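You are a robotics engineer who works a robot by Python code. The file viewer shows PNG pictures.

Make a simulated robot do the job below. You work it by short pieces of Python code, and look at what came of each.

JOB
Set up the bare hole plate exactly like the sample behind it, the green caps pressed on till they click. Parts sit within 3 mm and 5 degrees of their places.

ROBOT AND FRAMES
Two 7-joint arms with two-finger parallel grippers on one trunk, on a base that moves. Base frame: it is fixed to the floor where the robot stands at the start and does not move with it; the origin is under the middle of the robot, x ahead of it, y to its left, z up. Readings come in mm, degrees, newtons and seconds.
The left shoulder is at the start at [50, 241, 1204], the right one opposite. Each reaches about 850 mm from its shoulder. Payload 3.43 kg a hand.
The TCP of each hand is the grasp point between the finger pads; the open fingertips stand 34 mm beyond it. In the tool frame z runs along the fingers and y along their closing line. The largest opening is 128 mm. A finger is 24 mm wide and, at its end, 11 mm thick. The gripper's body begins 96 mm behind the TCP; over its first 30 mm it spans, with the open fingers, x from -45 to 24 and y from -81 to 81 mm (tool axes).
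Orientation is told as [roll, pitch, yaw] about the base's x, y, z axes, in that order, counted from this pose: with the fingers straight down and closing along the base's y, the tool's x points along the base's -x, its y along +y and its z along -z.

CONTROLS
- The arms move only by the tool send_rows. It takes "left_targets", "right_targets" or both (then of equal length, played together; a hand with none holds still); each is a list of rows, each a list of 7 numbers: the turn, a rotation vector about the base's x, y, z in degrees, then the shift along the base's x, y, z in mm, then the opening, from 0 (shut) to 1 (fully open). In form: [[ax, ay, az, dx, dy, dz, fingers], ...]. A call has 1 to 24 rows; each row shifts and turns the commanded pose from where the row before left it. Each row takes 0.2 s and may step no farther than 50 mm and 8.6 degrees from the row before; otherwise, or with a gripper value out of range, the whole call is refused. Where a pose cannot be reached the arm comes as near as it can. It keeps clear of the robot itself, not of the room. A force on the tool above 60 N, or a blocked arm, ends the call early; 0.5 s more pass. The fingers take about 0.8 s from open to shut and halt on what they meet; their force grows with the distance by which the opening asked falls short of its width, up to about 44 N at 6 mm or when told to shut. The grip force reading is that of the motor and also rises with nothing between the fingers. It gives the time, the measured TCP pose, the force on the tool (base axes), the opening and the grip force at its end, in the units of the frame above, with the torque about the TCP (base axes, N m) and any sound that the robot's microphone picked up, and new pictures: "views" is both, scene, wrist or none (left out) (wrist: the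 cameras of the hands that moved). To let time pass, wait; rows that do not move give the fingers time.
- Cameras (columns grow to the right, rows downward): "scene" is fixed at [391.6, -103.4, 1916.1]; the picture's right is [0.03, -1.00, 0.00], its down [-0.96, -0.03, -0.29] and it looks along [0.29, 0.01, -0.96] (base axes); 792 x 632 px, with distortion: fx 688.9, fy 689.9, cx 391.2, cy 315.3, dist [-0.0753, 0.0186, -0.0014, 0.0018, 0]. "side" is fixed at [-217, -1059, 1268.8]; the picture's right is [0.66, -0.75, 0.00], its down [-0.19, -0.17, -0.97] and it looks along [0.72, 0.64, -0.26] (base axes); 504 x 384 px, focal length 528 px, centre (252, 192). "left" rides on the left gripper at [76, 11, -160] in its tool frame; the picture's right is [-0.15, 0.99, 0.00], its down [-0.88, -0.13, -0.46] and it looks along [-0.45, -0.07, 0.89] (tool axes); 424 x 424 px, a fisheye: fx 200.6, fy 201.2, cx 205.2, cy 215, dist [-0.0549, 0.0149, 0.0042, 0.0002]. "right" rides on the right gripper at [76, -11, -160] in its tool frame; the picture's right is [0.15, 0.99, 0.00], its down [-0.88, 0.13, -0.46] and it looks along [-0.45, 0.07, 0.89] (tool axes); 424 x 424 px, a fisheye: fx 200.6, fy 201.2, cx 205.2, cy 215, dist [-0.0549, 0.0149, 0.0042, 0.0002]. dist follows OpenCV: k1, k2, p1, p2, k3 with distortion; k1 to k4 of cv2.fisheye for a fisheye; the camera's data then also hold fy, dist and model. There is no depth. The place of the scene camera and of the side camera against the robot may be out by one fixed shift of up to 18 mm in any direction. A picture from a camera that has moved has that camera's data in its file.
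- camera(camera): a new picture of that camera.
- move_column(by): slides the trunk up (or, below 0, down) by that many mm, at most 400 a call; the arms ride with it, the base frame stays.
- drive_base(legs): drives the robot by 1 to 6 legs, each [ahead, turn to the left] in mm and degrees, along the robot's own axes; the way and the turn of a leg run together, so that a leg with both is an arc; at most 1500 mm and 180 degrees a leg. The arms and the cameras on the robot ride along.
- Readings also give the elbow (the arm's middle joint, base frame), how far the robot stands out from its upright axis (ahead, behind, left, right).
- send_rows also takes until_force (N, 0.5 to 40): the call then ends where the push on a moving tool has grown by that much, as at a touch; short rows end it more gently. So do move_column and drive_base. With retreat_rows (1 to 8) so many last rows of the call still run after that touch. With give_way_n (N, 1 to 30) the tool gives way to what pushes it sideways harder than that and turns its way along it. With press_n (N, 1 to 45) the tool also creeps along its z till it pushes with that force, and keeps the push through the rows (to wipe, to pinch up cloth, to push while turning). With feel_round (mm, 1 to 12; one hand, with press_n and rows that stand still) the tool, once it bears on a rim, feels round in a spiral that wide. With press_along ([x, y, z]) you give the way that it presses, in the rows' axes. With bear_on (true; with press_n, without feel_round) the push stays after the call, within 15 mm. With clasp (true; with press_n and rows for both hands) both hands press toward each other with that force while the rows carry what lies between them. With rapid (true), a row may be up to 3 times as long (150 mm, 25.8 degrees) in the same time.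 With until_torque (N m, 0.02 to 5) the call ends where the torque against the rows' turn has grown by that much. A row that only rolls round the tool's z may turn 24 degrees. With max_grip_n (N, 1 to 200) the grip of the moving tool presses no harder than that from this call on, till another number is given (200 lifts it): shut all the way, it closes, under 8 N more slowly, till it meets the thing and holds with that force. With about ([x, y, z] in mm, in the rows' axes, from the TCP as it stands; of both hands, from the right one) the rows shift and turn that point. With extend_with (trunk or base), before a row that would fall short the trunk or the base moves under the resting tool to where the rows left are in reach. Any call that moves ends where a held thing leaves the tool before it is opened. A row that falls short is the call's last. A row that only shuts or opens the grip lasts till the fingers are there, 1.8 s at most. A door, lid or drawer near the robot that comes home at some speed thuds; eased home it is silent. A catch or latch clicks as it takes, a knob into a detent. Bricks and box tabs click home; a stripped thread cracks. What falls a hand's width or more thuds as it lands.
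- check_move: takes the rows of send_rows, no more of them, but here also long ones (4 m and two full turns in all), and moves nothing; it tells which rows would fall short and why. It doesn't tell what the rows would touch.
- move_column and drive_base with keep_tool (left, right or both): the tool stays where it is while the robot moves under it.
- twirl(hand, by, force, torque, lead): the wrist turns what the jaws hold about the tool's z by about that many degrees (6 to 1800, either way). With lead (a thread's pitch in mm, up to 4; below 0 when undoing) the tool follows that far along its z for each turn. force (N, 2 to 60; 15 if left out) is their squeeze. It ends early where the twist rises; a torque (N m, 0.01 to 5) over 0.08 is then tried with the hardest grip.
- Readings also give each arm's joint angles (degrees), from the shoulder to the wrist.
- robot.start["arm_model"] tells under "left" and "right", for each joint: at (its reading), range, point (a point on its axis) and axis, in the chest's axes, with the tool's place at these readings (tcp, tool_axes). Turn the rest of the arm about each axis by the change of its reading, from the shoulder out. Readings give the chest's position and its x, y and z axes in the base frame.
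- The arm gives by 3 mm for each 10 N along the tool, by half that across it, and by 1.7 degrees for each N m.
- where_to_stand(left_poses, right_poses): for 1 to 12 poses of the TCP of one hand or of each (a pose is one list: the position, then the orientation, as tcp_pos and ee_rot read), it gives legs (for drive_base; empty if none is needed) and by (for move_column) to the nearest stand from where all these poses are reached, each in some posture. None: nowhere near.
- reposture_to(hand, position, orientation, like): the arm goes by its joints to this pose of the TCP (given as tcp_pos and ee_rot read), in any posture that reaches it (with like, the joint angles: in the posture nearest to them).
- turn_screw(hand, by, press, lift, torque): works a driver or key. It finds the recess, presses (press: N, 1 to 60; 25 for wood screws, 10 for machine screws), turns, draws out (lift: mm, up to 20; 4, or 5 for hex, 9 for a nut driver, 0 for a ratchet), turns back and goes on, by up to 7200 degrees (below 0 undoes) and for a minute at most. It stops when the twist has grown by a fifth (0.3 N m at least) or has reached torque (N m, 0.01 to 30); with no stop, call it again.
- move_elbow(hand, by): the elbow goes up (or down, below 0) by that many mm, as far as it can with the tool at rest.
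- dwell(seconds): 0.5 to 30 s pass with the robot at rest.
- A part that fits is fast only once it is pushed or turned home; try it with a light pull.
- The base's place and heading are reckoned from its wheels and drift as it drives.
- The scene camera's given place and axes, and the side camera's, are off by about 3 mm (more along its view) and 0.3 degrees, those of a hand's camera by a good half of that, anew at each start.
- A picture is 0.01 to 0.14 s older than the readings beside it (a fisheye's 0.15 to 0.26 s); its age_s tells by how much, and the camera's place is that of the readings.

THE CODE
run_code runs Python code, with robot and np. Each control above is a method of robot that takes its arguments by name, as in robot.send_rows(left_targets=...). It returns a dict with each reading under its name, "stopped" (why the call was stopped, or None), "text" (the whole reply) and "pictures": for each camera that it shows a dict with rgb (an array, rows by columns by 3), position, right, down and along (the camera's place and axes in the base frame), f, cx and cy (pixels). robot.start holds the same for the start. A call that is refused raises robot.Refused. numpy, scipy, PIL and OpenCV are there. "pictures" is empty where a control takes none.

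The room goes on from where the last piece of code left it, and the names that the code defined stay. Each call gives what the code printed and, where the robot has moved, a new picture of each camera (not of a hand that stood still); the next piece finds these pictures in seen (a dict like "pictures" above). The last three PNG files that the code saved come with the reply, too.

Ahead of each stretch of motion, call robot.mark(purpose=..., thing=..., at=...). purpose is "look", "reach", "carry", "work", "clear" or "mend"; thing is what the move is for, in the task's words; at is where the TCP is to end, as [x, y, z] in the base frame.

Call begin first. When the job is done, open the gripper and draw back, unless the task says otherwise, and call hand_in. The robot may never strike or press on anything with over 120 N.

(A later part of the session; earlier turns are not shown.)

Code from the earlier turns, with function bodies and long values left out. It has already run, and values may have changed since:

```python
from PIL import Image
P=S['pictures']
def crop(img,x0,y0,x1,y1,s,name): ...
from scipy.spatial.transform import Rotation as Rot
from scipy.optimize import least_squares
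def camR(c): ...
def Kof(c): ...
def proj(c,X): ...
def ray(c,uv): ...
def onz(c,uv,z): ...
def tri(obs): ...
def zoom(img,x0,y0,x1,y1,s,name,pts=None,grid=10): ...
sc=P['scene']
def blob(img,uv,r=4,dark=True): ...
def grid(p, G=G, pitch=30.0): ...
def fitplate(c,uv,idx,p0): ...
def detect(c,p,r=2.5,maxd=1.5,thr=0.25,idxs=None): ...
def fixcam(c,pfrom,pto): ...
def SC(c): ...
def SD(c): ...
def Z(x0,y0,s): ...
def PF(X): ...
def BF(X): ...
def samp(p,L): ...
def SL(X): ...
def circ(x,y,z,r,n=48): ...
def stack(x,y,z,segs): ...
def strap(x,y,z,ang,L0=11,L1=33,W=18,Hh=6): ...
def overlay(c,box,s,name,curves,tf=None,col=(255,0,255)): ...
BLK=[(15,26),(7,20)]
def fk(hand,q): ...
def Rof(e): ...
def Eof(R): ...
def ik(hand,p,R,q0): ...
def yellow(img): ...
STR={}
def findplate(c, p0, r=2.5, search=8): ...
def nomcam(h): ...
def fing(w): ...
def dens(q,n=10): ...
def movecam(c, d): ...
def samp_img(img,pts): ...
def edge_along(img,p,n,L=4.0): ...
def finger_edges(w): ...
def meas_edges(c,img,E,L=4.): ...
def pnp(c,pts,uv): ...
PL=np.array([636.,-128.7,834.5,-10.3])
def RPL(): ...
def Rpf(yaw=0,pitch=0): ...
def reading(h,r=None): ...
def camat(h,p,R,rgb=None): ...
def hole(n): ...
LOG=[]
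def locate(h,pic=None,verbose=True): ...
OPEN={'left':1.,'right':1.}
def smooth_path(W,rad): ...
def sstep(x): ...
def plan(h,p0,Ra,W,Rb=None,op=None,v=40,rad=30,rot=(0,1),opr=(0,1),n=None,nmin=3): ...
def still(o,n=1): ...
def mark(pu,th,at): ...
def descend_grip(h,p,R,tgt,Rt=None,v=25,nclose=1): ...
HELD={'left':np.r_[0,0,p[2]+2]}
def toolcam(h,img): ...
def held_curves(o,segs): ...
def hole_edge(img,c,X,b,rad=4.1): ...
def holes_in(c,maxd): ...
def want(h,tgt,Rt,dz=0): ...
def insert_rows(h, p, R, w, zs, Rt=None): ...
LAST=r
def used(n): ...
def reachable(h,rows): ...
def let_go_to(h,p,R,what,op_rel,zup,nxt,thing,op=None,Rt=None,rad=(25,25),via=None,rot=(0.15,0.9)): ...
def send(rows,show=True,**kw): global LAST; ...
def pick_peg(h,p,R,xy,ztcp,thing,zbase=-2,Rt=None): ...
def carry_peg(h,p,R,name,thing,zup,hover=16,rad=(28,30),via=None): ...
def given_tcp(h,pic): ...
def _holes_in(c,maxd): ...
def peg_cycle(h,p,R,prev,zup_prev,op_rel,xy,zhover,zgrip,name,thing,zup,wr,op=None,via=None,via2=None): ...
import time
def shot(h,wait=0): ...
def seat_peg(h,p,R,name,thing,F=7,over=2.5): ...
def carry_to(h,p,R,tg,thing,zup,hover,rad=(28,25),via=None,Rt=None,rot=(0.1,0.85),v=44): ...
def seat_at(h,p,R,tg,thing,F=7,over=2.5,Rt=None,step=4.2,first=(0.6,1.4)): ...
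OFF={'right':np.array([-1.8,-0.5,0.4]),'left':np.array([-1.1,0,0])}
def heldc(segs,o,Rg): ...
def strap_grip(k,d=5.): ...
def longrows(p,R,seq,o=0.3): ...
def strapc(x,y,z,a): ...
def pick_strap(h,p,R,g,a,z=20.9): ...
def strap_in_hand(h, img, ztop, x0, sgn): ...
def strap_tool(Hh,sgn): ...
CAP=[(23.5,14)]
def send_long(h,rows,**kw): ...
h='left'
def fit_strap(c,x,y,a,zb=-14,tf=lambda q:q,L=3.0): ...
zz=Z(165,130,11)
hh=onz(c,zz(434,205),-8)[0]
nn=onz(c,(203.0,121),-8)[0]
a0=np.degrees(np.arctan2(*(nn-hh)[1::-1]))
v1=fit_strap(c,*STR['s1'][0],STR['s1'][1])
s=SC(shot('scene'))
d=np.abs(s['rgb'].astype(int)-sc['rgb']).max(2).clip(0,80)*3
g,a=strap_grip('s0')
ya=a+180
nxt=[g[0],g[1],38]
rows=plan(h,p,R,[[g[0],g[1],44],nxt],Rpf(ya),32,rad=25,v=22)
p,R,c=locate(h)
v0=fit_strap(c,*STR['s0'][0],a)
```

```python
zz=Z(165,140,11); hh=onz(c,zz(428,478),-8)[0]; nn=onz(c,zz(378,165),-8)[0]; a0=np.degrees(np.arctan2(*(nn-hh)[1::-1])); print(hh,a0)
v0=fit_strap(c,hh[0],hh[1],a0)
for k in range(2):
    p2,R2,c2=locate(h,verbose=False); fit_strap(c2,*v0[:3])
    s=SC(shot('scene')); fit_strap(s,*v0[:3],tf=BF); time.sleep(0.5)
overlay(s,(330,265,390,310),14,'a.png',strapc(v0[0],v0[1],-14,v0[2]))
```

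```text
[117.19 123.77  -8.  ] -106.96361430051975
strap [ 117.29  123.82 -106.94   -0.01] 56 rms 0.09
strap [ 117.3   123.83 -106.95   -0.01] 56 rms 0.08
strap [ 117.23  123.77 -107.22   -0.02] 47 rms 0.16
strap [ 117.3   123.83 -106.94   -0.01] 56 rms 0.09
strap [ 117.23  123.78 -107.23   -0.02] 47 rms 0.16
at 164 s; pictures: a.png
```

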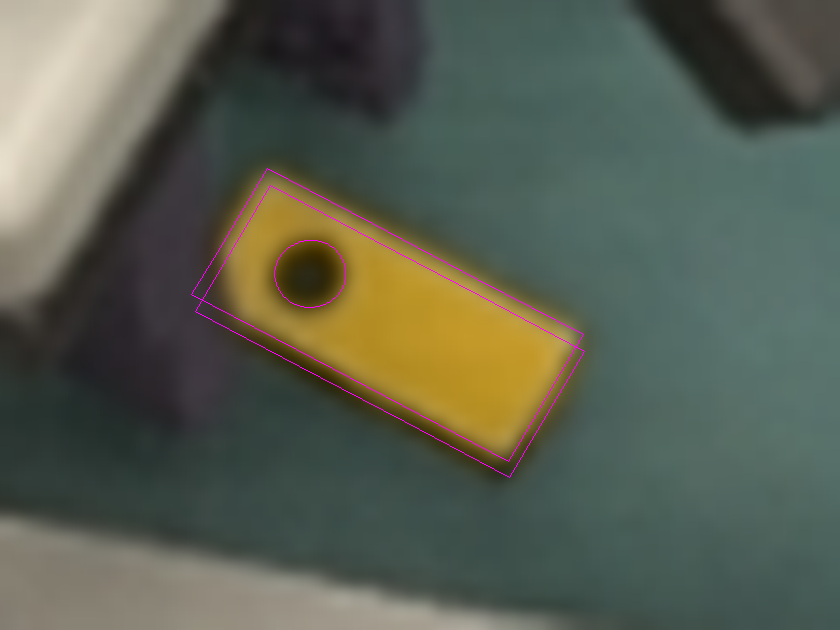

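```python
STR['s0']=(v0[:2].copy(),v0[2]); g,a=strap_grip('s0'); ya=a+180
t=[g[0],g[1],20.7]; mark('reach','yellow strap',t)
rows=plan(h,p,R,[[g[0],g[1],33],t],Rpf(ya),rad=9,v=6)
send({h:rows},until_force=4); send({h:still(0,2)})
p,R,c=locate(h)
vv=fit_strap(c,*v0[:3]); 
HELD[h]=R.T@(np.array([vv[0],vv[1],-14])-p); print(HELD[h], 'expected',R.T@(np.array([v0[0],v0[1],-14])-p))
overlay(c,(165,150,245,230),11,'a.png',strapc(vv[0],vv[1],-14,vv[2]),lambda x:x)
```

```text
left t 165.5 tcp [117.08 121.39  20.9 ] rot [ 0.5  0.3 73. ] F [ 0.23 -0.16  0.4 ] w 32.3 g 0.1
left t 166.5 tcp [117.06 121.49  20.8 ] rot [ 0.5  0.3 73. ] F [-0.18  0.98  0.3 ] w 17.2 g 44.1
left vision tcp [116.45 119.57  20.52] rot [ 0.22  0.11 73.01] | minus reading [-0.61 -1.92 -0.28  0.1  -0.32  0.01] holes 20 rms 0.05
strap [ 117.81  123.64 -107.89   -0.17] 56 rms 0.33
[-4.36 -0.24 34.51] expected [-4.38  0.31 34.51]
at 167 s; pictures: scene, left, side, a.png
```

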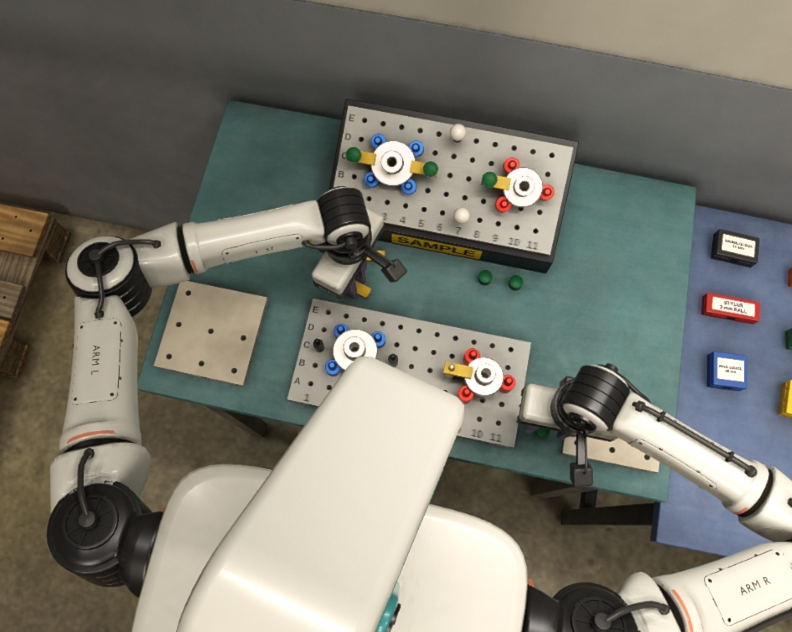

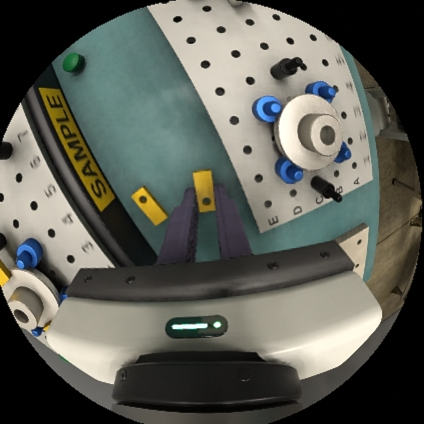

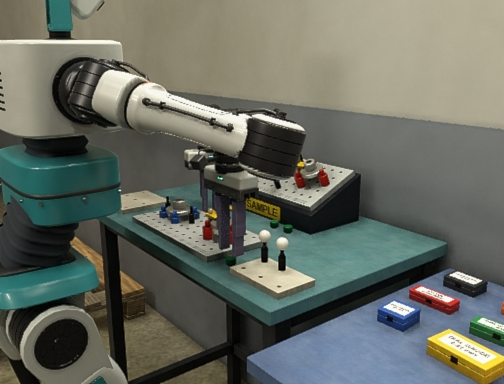

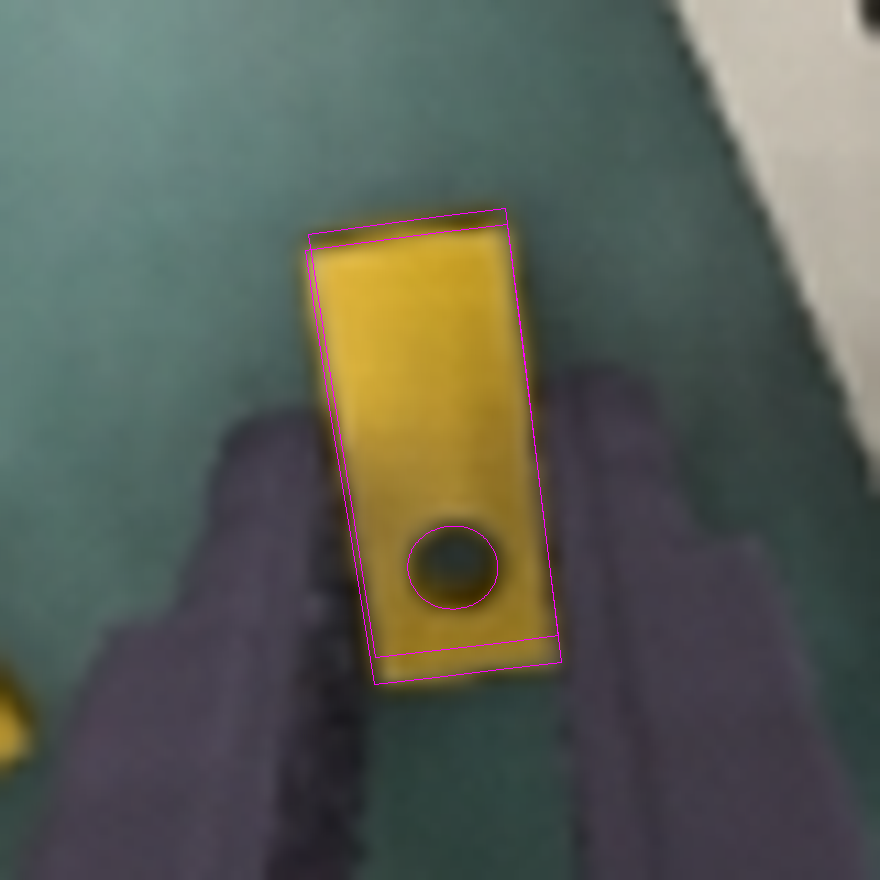

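```python
HELD[h][1]=0.0
p,R,c=carry_to(h,p,R,np.array([0,150,28.3]),'yellow strap',100,22.5,rad=(45,16),Rt=Rpf(90),rot=(0.15,0.85),v=32)
assert 15<LAST['left_gripper_width']<19
p,R,c,b=seat_at(h,p,R,[0,150,28.3],'yellow strap',F=6,over=3.5,Rt=Rpf(90),step=4)
overlay(c,(165,145,245,235),11,'a.png',strapc(0,150,28.3,-90)+stack(0,150,0,BLK)[2:],lambda x:x)
```

```text
left t 168.9 tcp [  0.58 146.67  85.4 ] rot [ 0.1  0.3 89.9] F [-0.67 -0.22 -0.6 ] w 17.2 g 43.6
left vision tcp [  0.73 145.69  84.23] rot [-0.14  0.37 89.98] | minus reading [ 0.14 -0.98 -1.17 -0.07 -0.24  0.08] holes 28 rms 0.07
base of part [ 0.81 -0.17 21.39]
left t 171.5 tcp [  0.36 147.34  62.2 ] rot [ 0.2  0.  89.9] F [-0.39 -0.07 -0.1 ] w 17.2 g 44.1
    {'stopped': "stopped in row 10 (left hand): the force on the tool changed by as much as was asked; the commanded pose now lies on the row's line, as far along as the tool got", 'stopped in row 10 (left hand)': "the force on the tool changed by as much as was asked; the commanded pose now lies on the row's line, as far along as the tool got"}
left vision tcp [  0.2  145.8   62.17] rot [ 0.1  -0.07 89.96] | minus reading [-0.16 -1.53 -0.03  0.07 -0.1   0.06] holes 26 rms 0.07
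SEATED? base of part [  0.14 150.21  27.67]
at 172 s; pictures: scene, left, side, a.png
```

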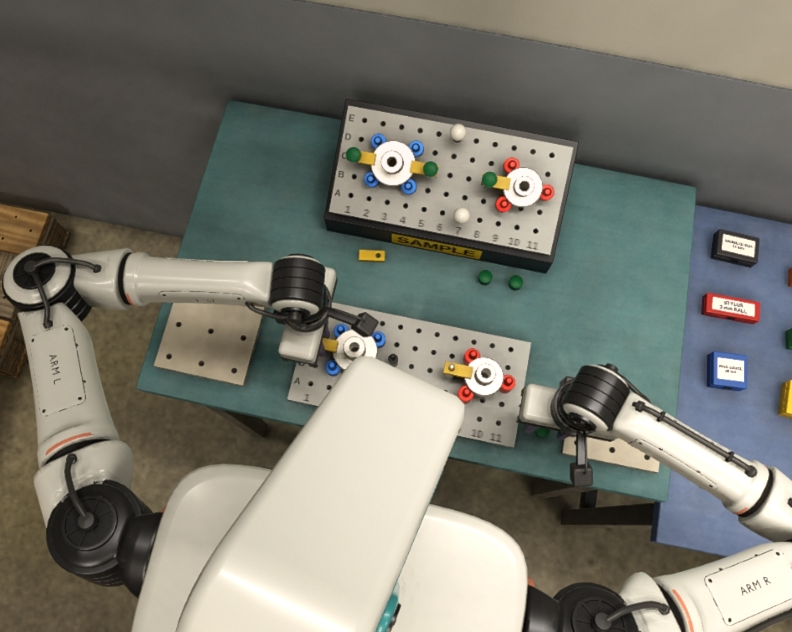

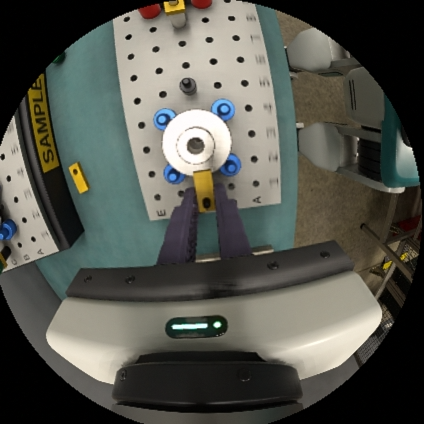

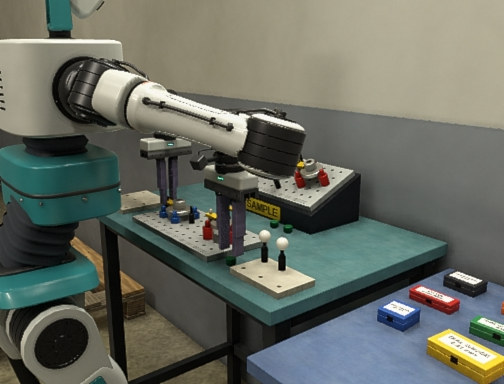

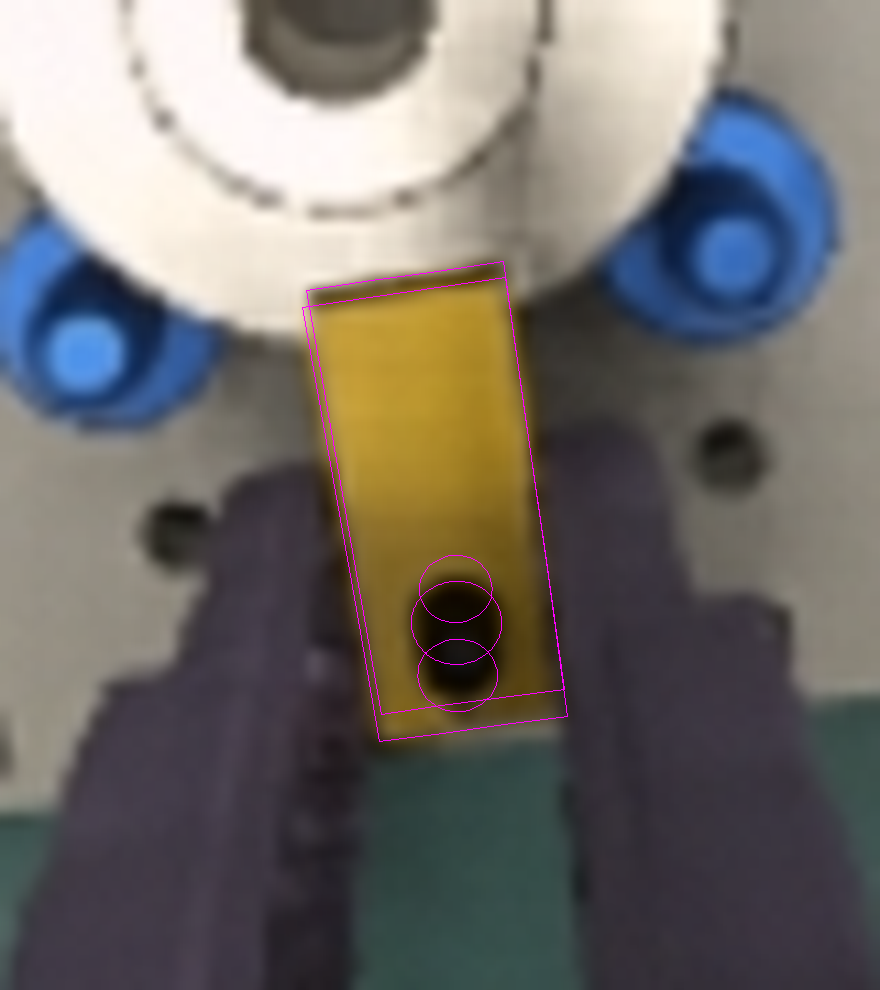

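```python
pS,RS=p.copy(),R.copy()
ent=[e for e in LOG if e[0]=='left' and abs(e[6][0]-116.45)<0.3][-1]
cc=camat('left',ent[6],ent[7],ent[3]['rgb'])
def line(a,b,n=30): return np.linspace(a,b,n)
cv=[line([207,190,-14],[207,-60,-14]),line([207,190,34.7],[207,-60,34.7]),line([211.4,180,53.4],[211.4,-60,53.4]),line([207,190,-14],[207,190,34.7])]
overlay(cc,(0,60,200,290),5.5,'a.png',cv,lambda x:x)
tc=toolcam('left',P['left']['rgb'])
cv=[dens(np.array([[12,s*75,34],[12,s*75,-9],[12,s*81,-11],[12,s*81,-96]])) for s in(1,-1)]+[dens(np.array([[24,-81,-96],[24,81,-96],[24,81,-126],[24,-81,-126],[24,-81,-96]]),30)]
overlay(tc,(30,165,400,385),3.8,'b.png',cv,lambda x:x)
```

```text
at 172 s; pictures: a.png, b.png
```

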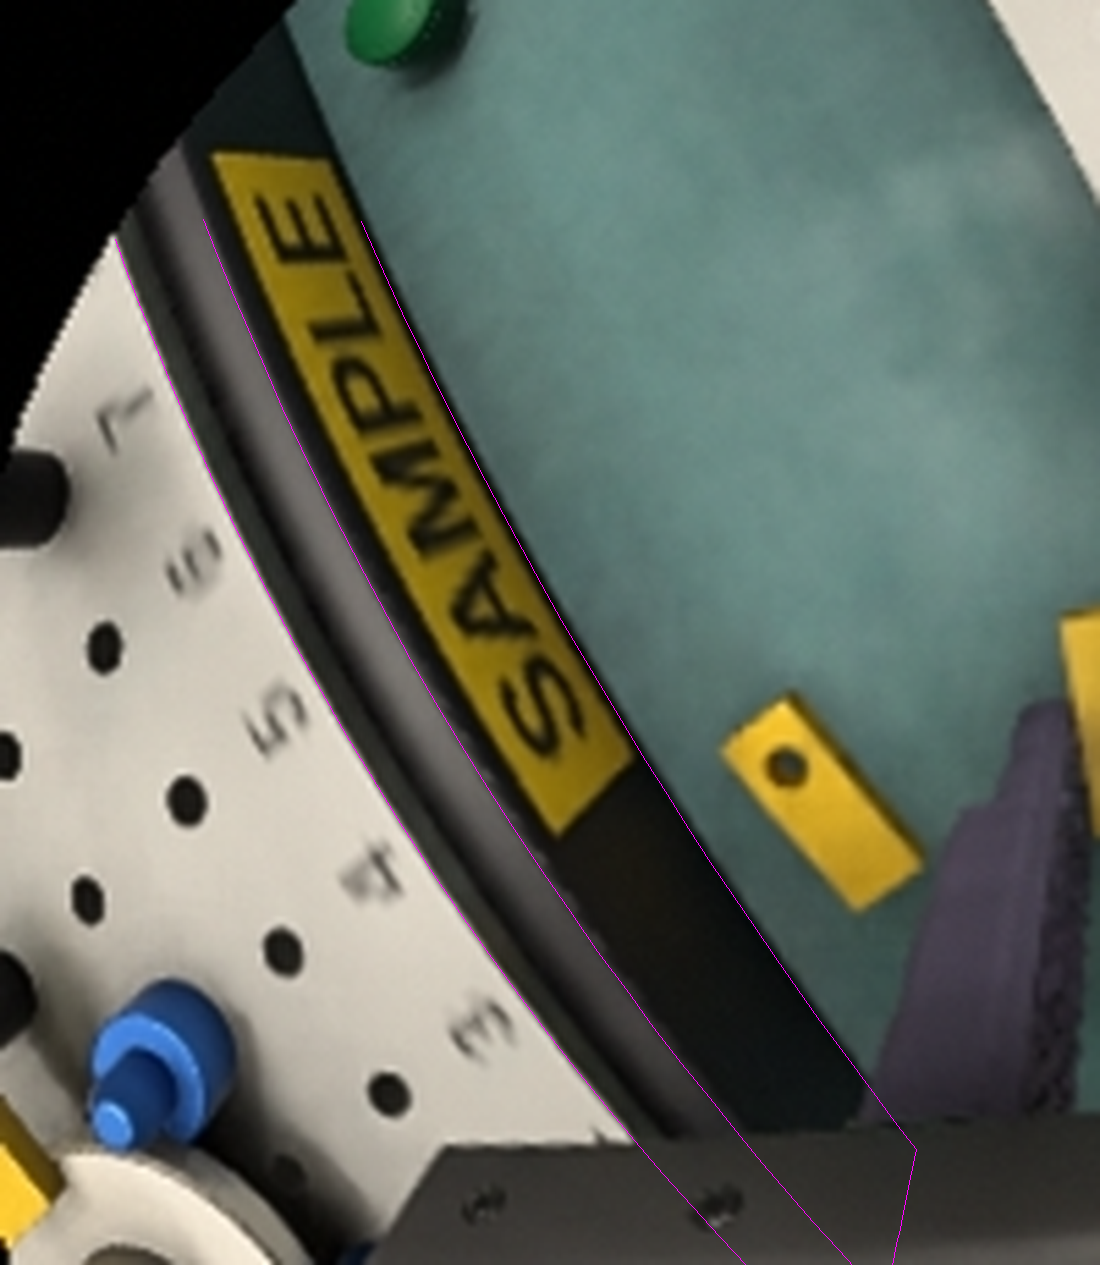

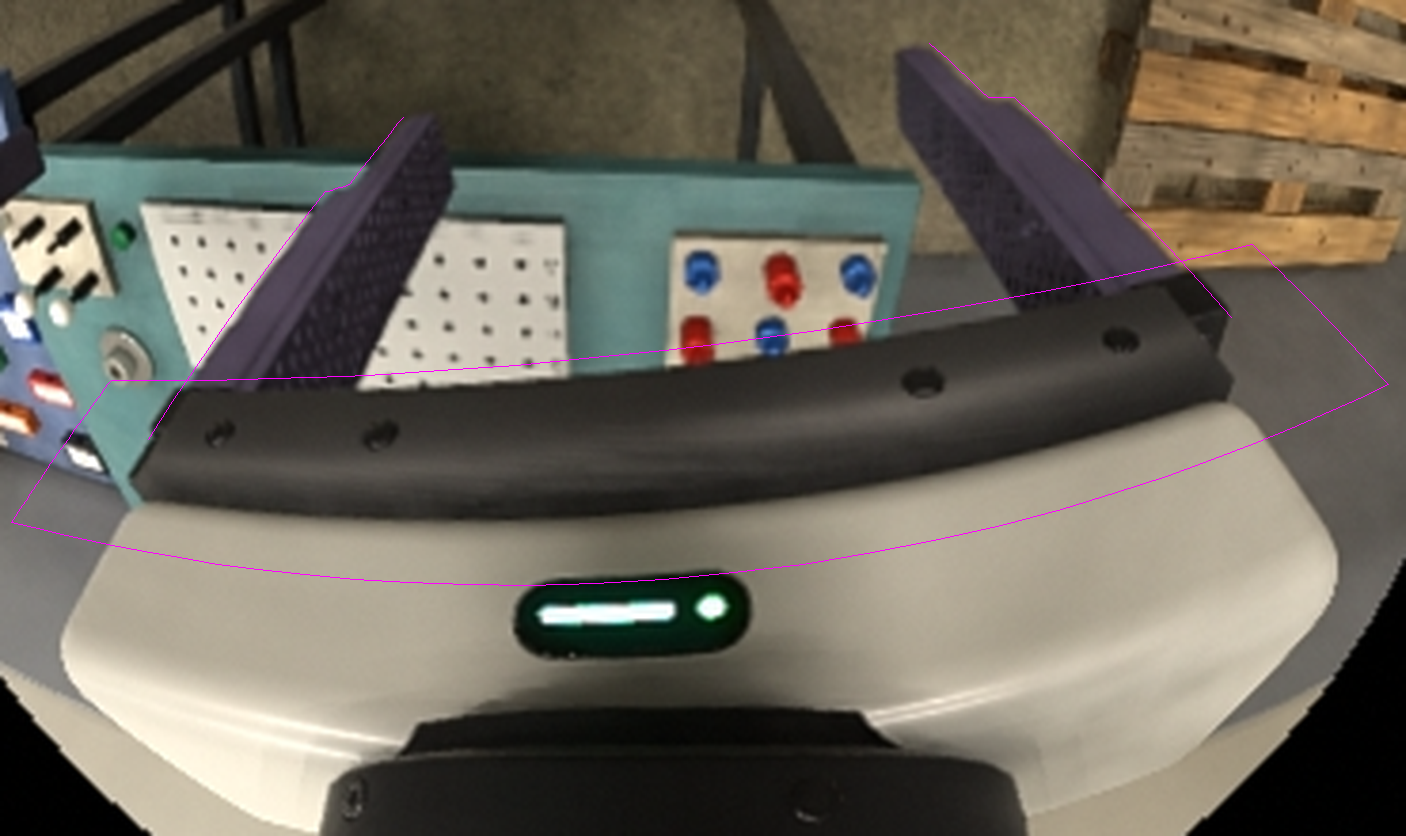

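```python
p,R=pS,RS
STR['s1']=(np.array([176.55,92.5]),99.1); g,a=strap_grip('s1',7.5)
u=np.array([np.cos(np.radians(a)),np.sin(np.radians(a)),0]); nrm=np.array([u[1],-u[0],0])
R1=Rot.from_rotvec(u*np.radians(-2)).as_matrix()@Rpf(a); print(R1[:,2])
tip1=np.r_[g,-12.7]-1.0*nrm; t1=tip1-R1@[0,0,34]; hv=t1+[-1.5,0,17]
p,R,c=let_go_to(h,p,R,'yellow strap',25,100,hv,'yellow strap',op=25,Rt=R1,rad=(22,35),rot=(0.25,0.9))
v1=fit_strap(c,*STR['s1'][0],a)
overlay(c,(150,140,250,240),10,'a.png',strapc(v1[0],v1[1],-14,v1[2])+[line([207,190,-14],[207,-60,-14]),line([207,190,34.7],[207,-60,34.7])],lambda x:x)
print(t1,hv)
```

```text
[ 0.03  0.01 -1.  ]
left t 174.6 tcp [171.98  97.83  41.  ] rot [-2.  -0.3 98.7] F [-0.3  -0.05 -0.4 ] w 25.0 g 0.0
left vision tcp [171.89  96.84  40.65] rot [-2.23 -0.39 98.78] | minus reading [-0.09 -0.99 -0.35  0.13 -0.22  0.08] holes 20 rms 0.06
strap [176.68  92.54  99.     0.05] 56 rms 0.16
[173.2   99.56  21.28] [171.7   99.56  38.28]
at 175 s; pictures: scene, left, side, a.png
```

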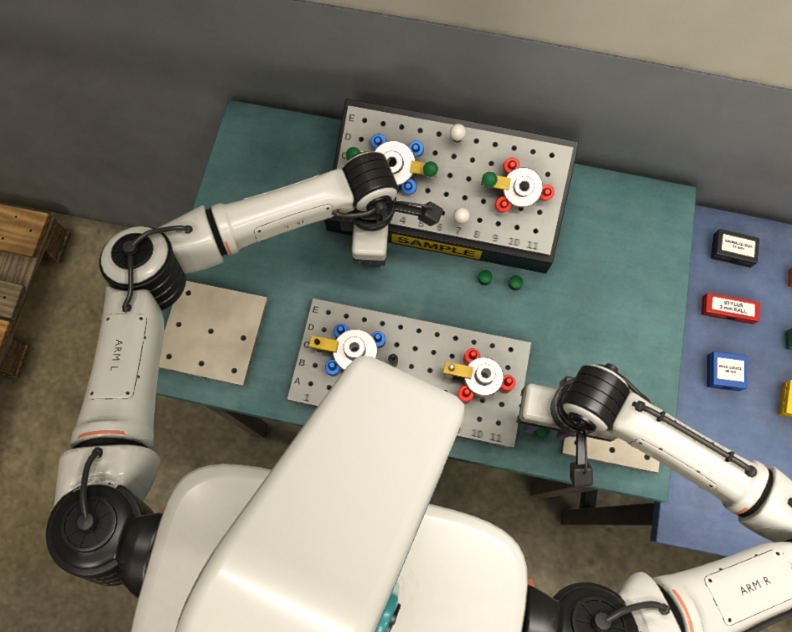

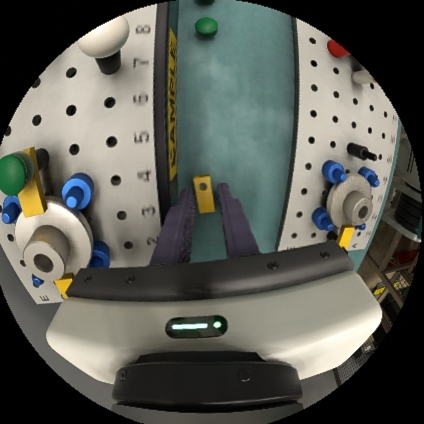

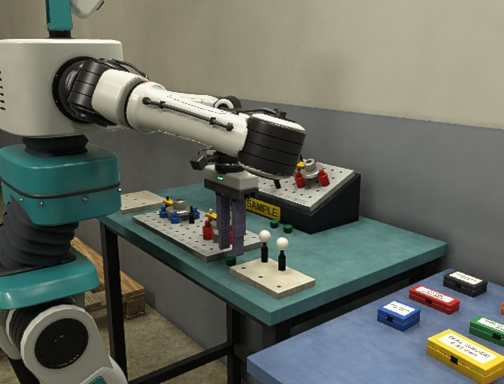

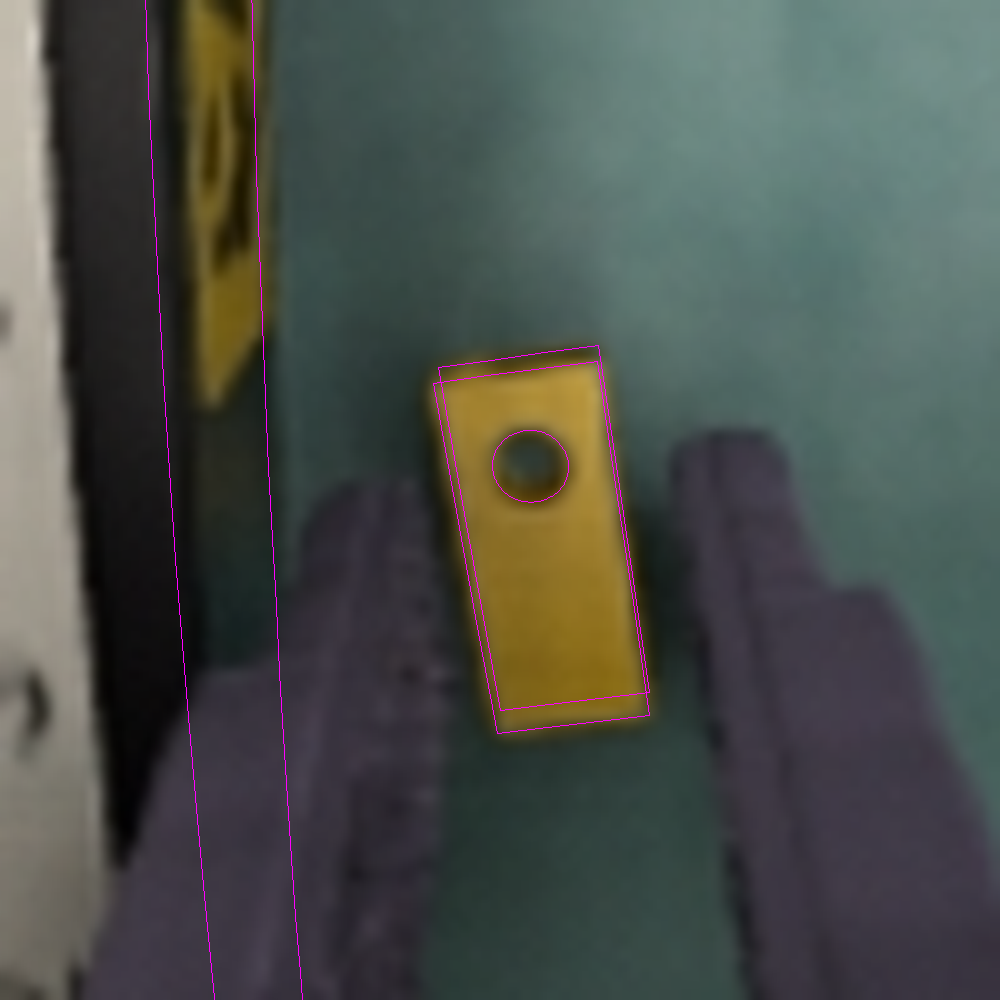

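```python
t=t1+[-0.4,0,0]; mark('reach','yellow strap',t); D=p[2]-t[2]
rows=insert_rows(h,p,R,t,list(np.array([.15,.21,.22,.2,.14,.08])*D),R1)
r=send({h:rows},until_force=4)
if not r['stopped']:
    send({h:still(0,2)})
p,R,c=locate(h)
vv=fit_strap(c,*v1[:3])
print('held',R.T@(np.array([vv[0],vv[1],-14])-p),'expected',R.T@(np.array([v1[0],v1[1],-14])-p))
overlay(c,(165,150,245,230),11,'a.png',strapc(vv[0],vv[1],-14,vv[2]),lambda x:x)
```

```text
left t 176.0 tcp [172.45 102.49  18.7 ] rot [-1.5  0.1 99.3] F [ 0.56  0.81 -0.6 ] w 25.0 g 0.1
left t 177.0 tcp [172.45 102.49  18.7 ] rot [-1.5  0.1 99.3] F [0.29 0.66 0.5 ] w 17.2 g 44.2
left vision tcp [172.94 101.99  20.03] rot [-1.7   0.08 99.32] | minus reading [ 0.48 -0.5   1.33  0.05 -0.19  0.02] holes 16 rms 0.04
strap [175.6   92.58  97.16  -0.14] 48 rms 0.35
held [ 9.67 -0.1  34.06] expected [ 9.88 -1.16 34.09]
at 177 s; pictures: scene, left, side, a.png
```

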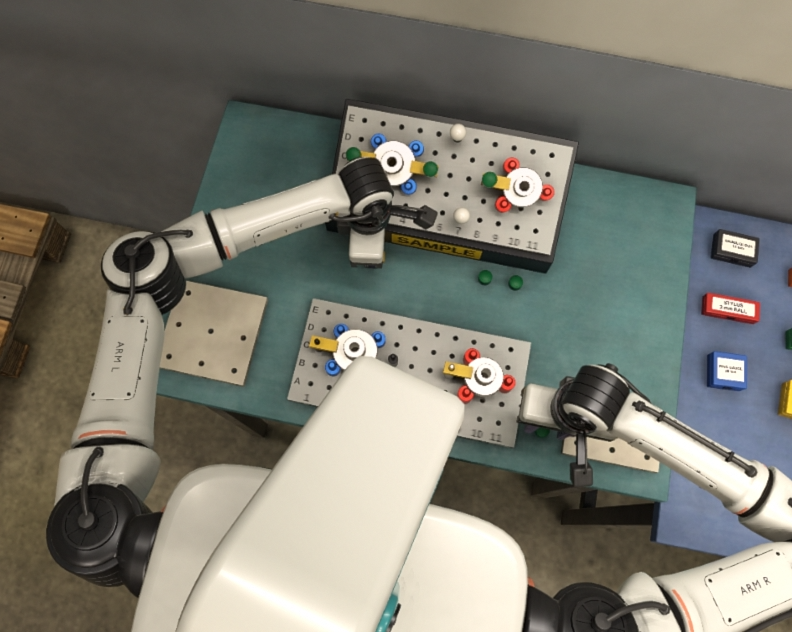

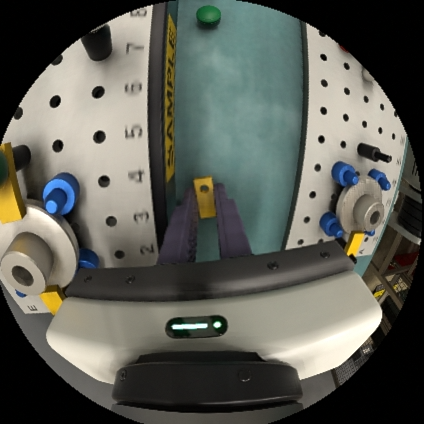

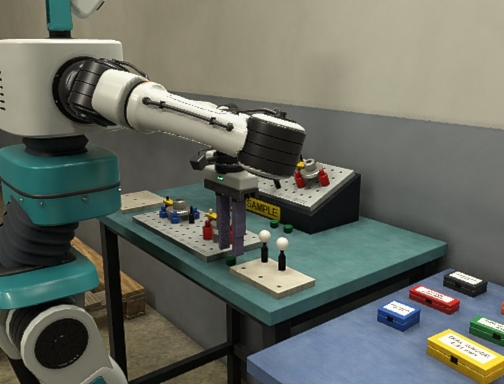

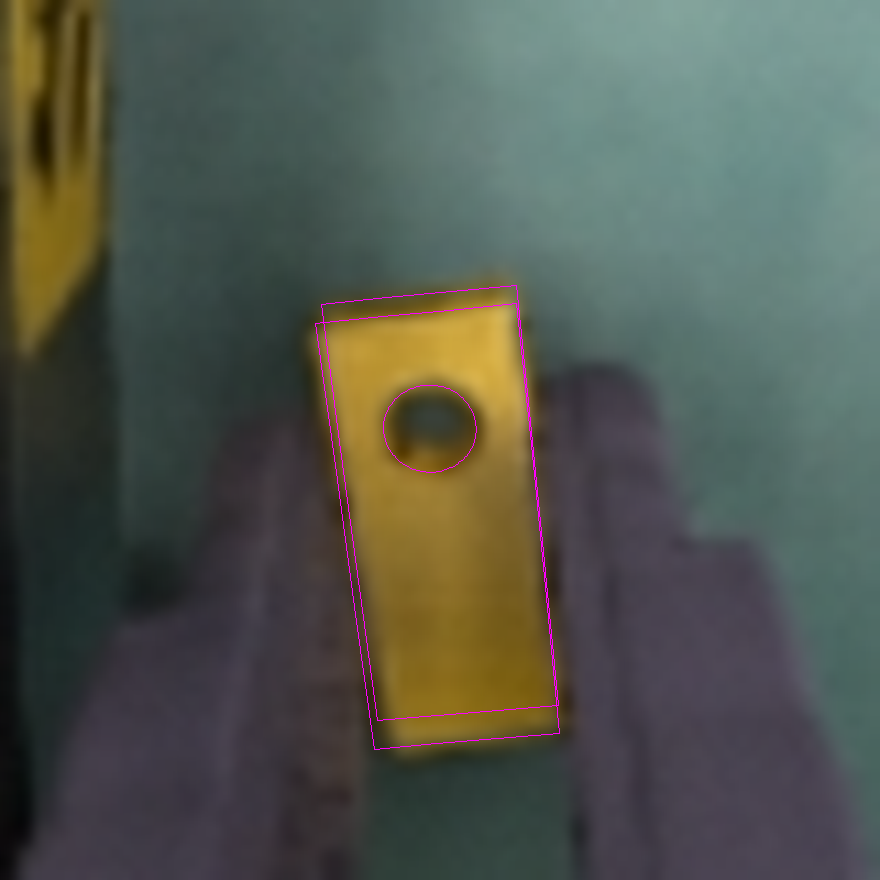

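```python
HELD[h]=np.array([9.8,0,34.1])
tg=np.array([0,30,28.]); Rt=Rpf(90); w=want(h,tg,Rt,23); mark('carry','yellow strap',want(h,tg,Rt))
rows=plan(h,p,R,[[p[0]-8,p[1],100],[w[0],w[1],100],w],Rt,rad=[50,16],v=36,rot=(0.3,0.9))
assert reachable(h,rows)
send_long(h,rows); p,R,c=locate(h); print(p+R@HELD[h]-tg)
assert 15<LAST['left_gripper_width']<19
p,R,c,b=seat_at(h,p,R,tg,'yellow strap',F=6,over=3.5,Rt=Rt,step=4)
overlay(c,(165,145,245,235),11,'a.png',strapc(0,30,28,90)+stack(0,30,0,BLK)[2:],lambda x:x)
```

```text
left t 179.8 tcp [ 0.08 40.37 85.3 ] rot [ 0.1  0.5 89.9] F [-0.61 -0.01  0.2 ] w 17.2 g 44.2
left vision tcp [-1.2  39.72 84.64] rot [ 0.    0.44 89.92] | minus reading [-1.28 -0.64 -0.66  0.06 -0.1   0.02] holes 28 rms 0.07
[-1.21 -0.34 22.62]
left t 182.4 tcp [ 1.62 40.85 62.5 ] rot [ 0.2  0.  89.9] F [-0.2   1.08  1.1 ] w 17.2 g 44.1
    {'stopped': "stopped in row 10 (left hand): the force on the tool changed by as much as was asked; the commanded pose now lies on the row's line, as far along as the tool got", 'stopped in row 10 (left hand)': "the force on the tool changed by as much as was asked; the commanded pose now lies on the row's line, as far along as the tool got"}
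left vision tcp [ 1.09 39.82 62.19] rot [ 0.08  0.03 89.97] | minus reading [-0.53 -1.03 -0.31 -0.03 -0.12  0.07] holes 28 rms 0.07
SEATED? base of part [ 1.04 30.   28.09]
at 182 s; pictures: scene, left, side, a.png
```

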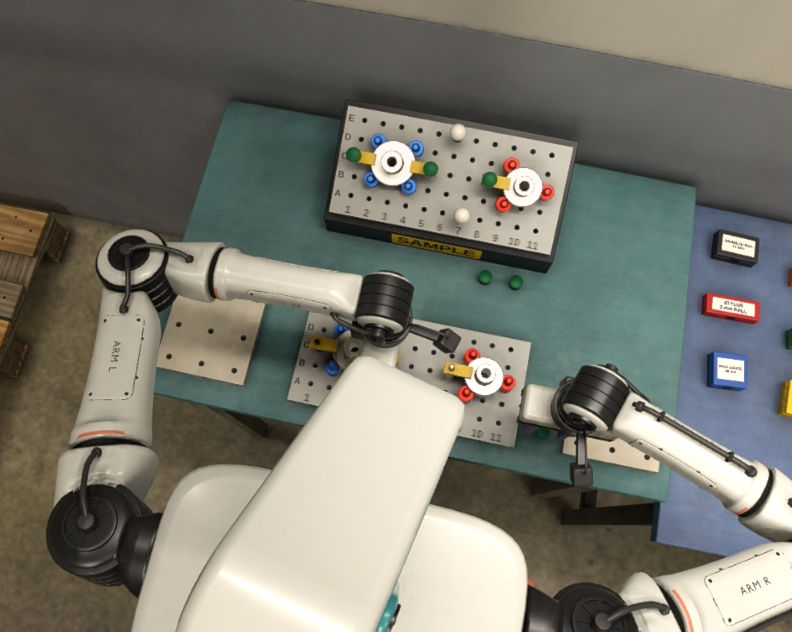

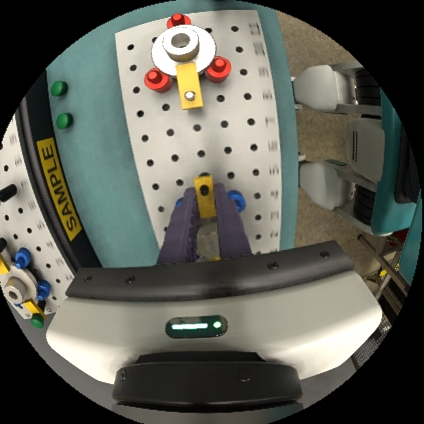

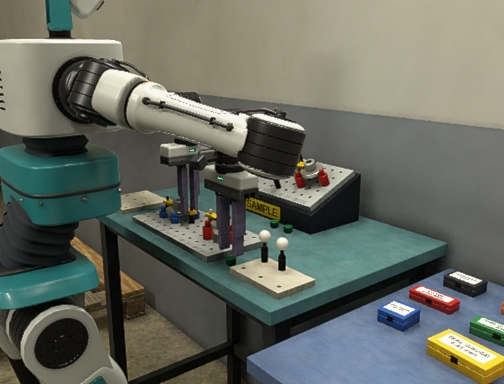

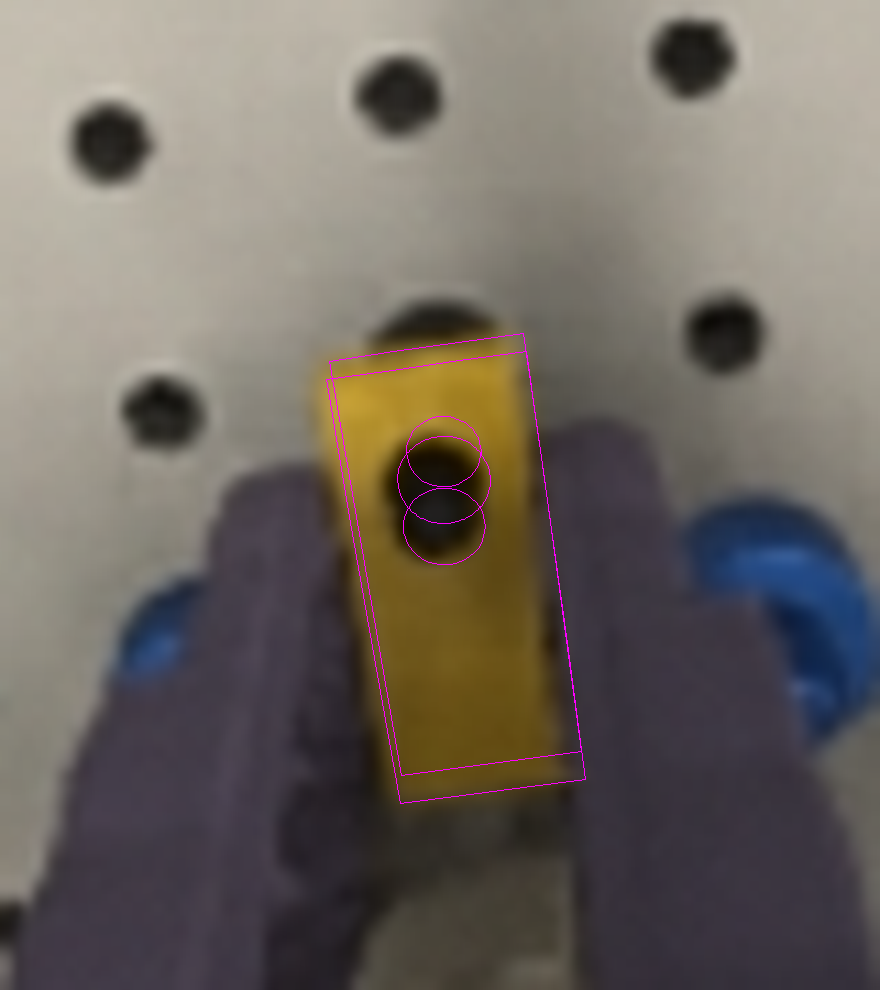

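```python
h='left'; end=[20,360,190]; mark('clear','yellow strap',end); OPEN[h]=25/128
rows=plan(h,p,R,[[p[0],p[1],125],end],Rpf(0),60,rad=35,v=46,rot=(0.2,1),opr=(0.3,0.9))
assert reachable(h,rows)
send_long(h,still(25,2)+rows)
pL,RL,cL=locate('left')
s=SC(shot('scene'))
for (x,y,z,a) in[(0,150,28,-90),(0,30,28,90),(0,-60,42,-90)]:
    try: fit_strap(s,x,y,a,zb=z,tf=BF)
    except Exception as e: print(e)
overlay(s,(295,310,535,420),6,'a.png',strapc(0,150,28,-90)+strapc(0,30,28,90)+strapc(0,-60,42,-90))
pR,RR,cR=locate('right')
overlay(cR,(175,150,235,220),12,'b.png',stack(-56,-218.8,-14,CAP),lambda x:x)
s=SD(shot('side')); zoom(s['rgb'],140,185,250,250,12,'c.png')
```

```text
left t 187.9 tcp [ 19.39 360.27 190.  ] rot [-0.3 -0.4 -0.3] F [ 0.05 -0.3  -0.9 ] w 60.0 g 0.1
left vision tcp [ 19.51 361.75 191.59] rot [-0.26 -0.26 -0.18] | minus reading [0.12 1.48 1.59 0.04 0.14 0.12] holes 26 rms 0.07
strap [ -0.26 149.85 -89.96   0.11] 34 rms 0.14
strap [ 0.7  30.34 88.08 -0.21] 35 rms 0.27
strap [ -0.82 -61.37 -91.42   0.13] 35 rms 0.24
right vision tcp [ -56.71 -219.45   49.2 ] rot [0.26 0.06 0.07] | minus reading [-3.33 -0.88  0.   -0.04  0.06  0.27] holes 16 rms 0.06
at 188 s; pictures: scene, left, side, a.png, b.png, c.png
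```

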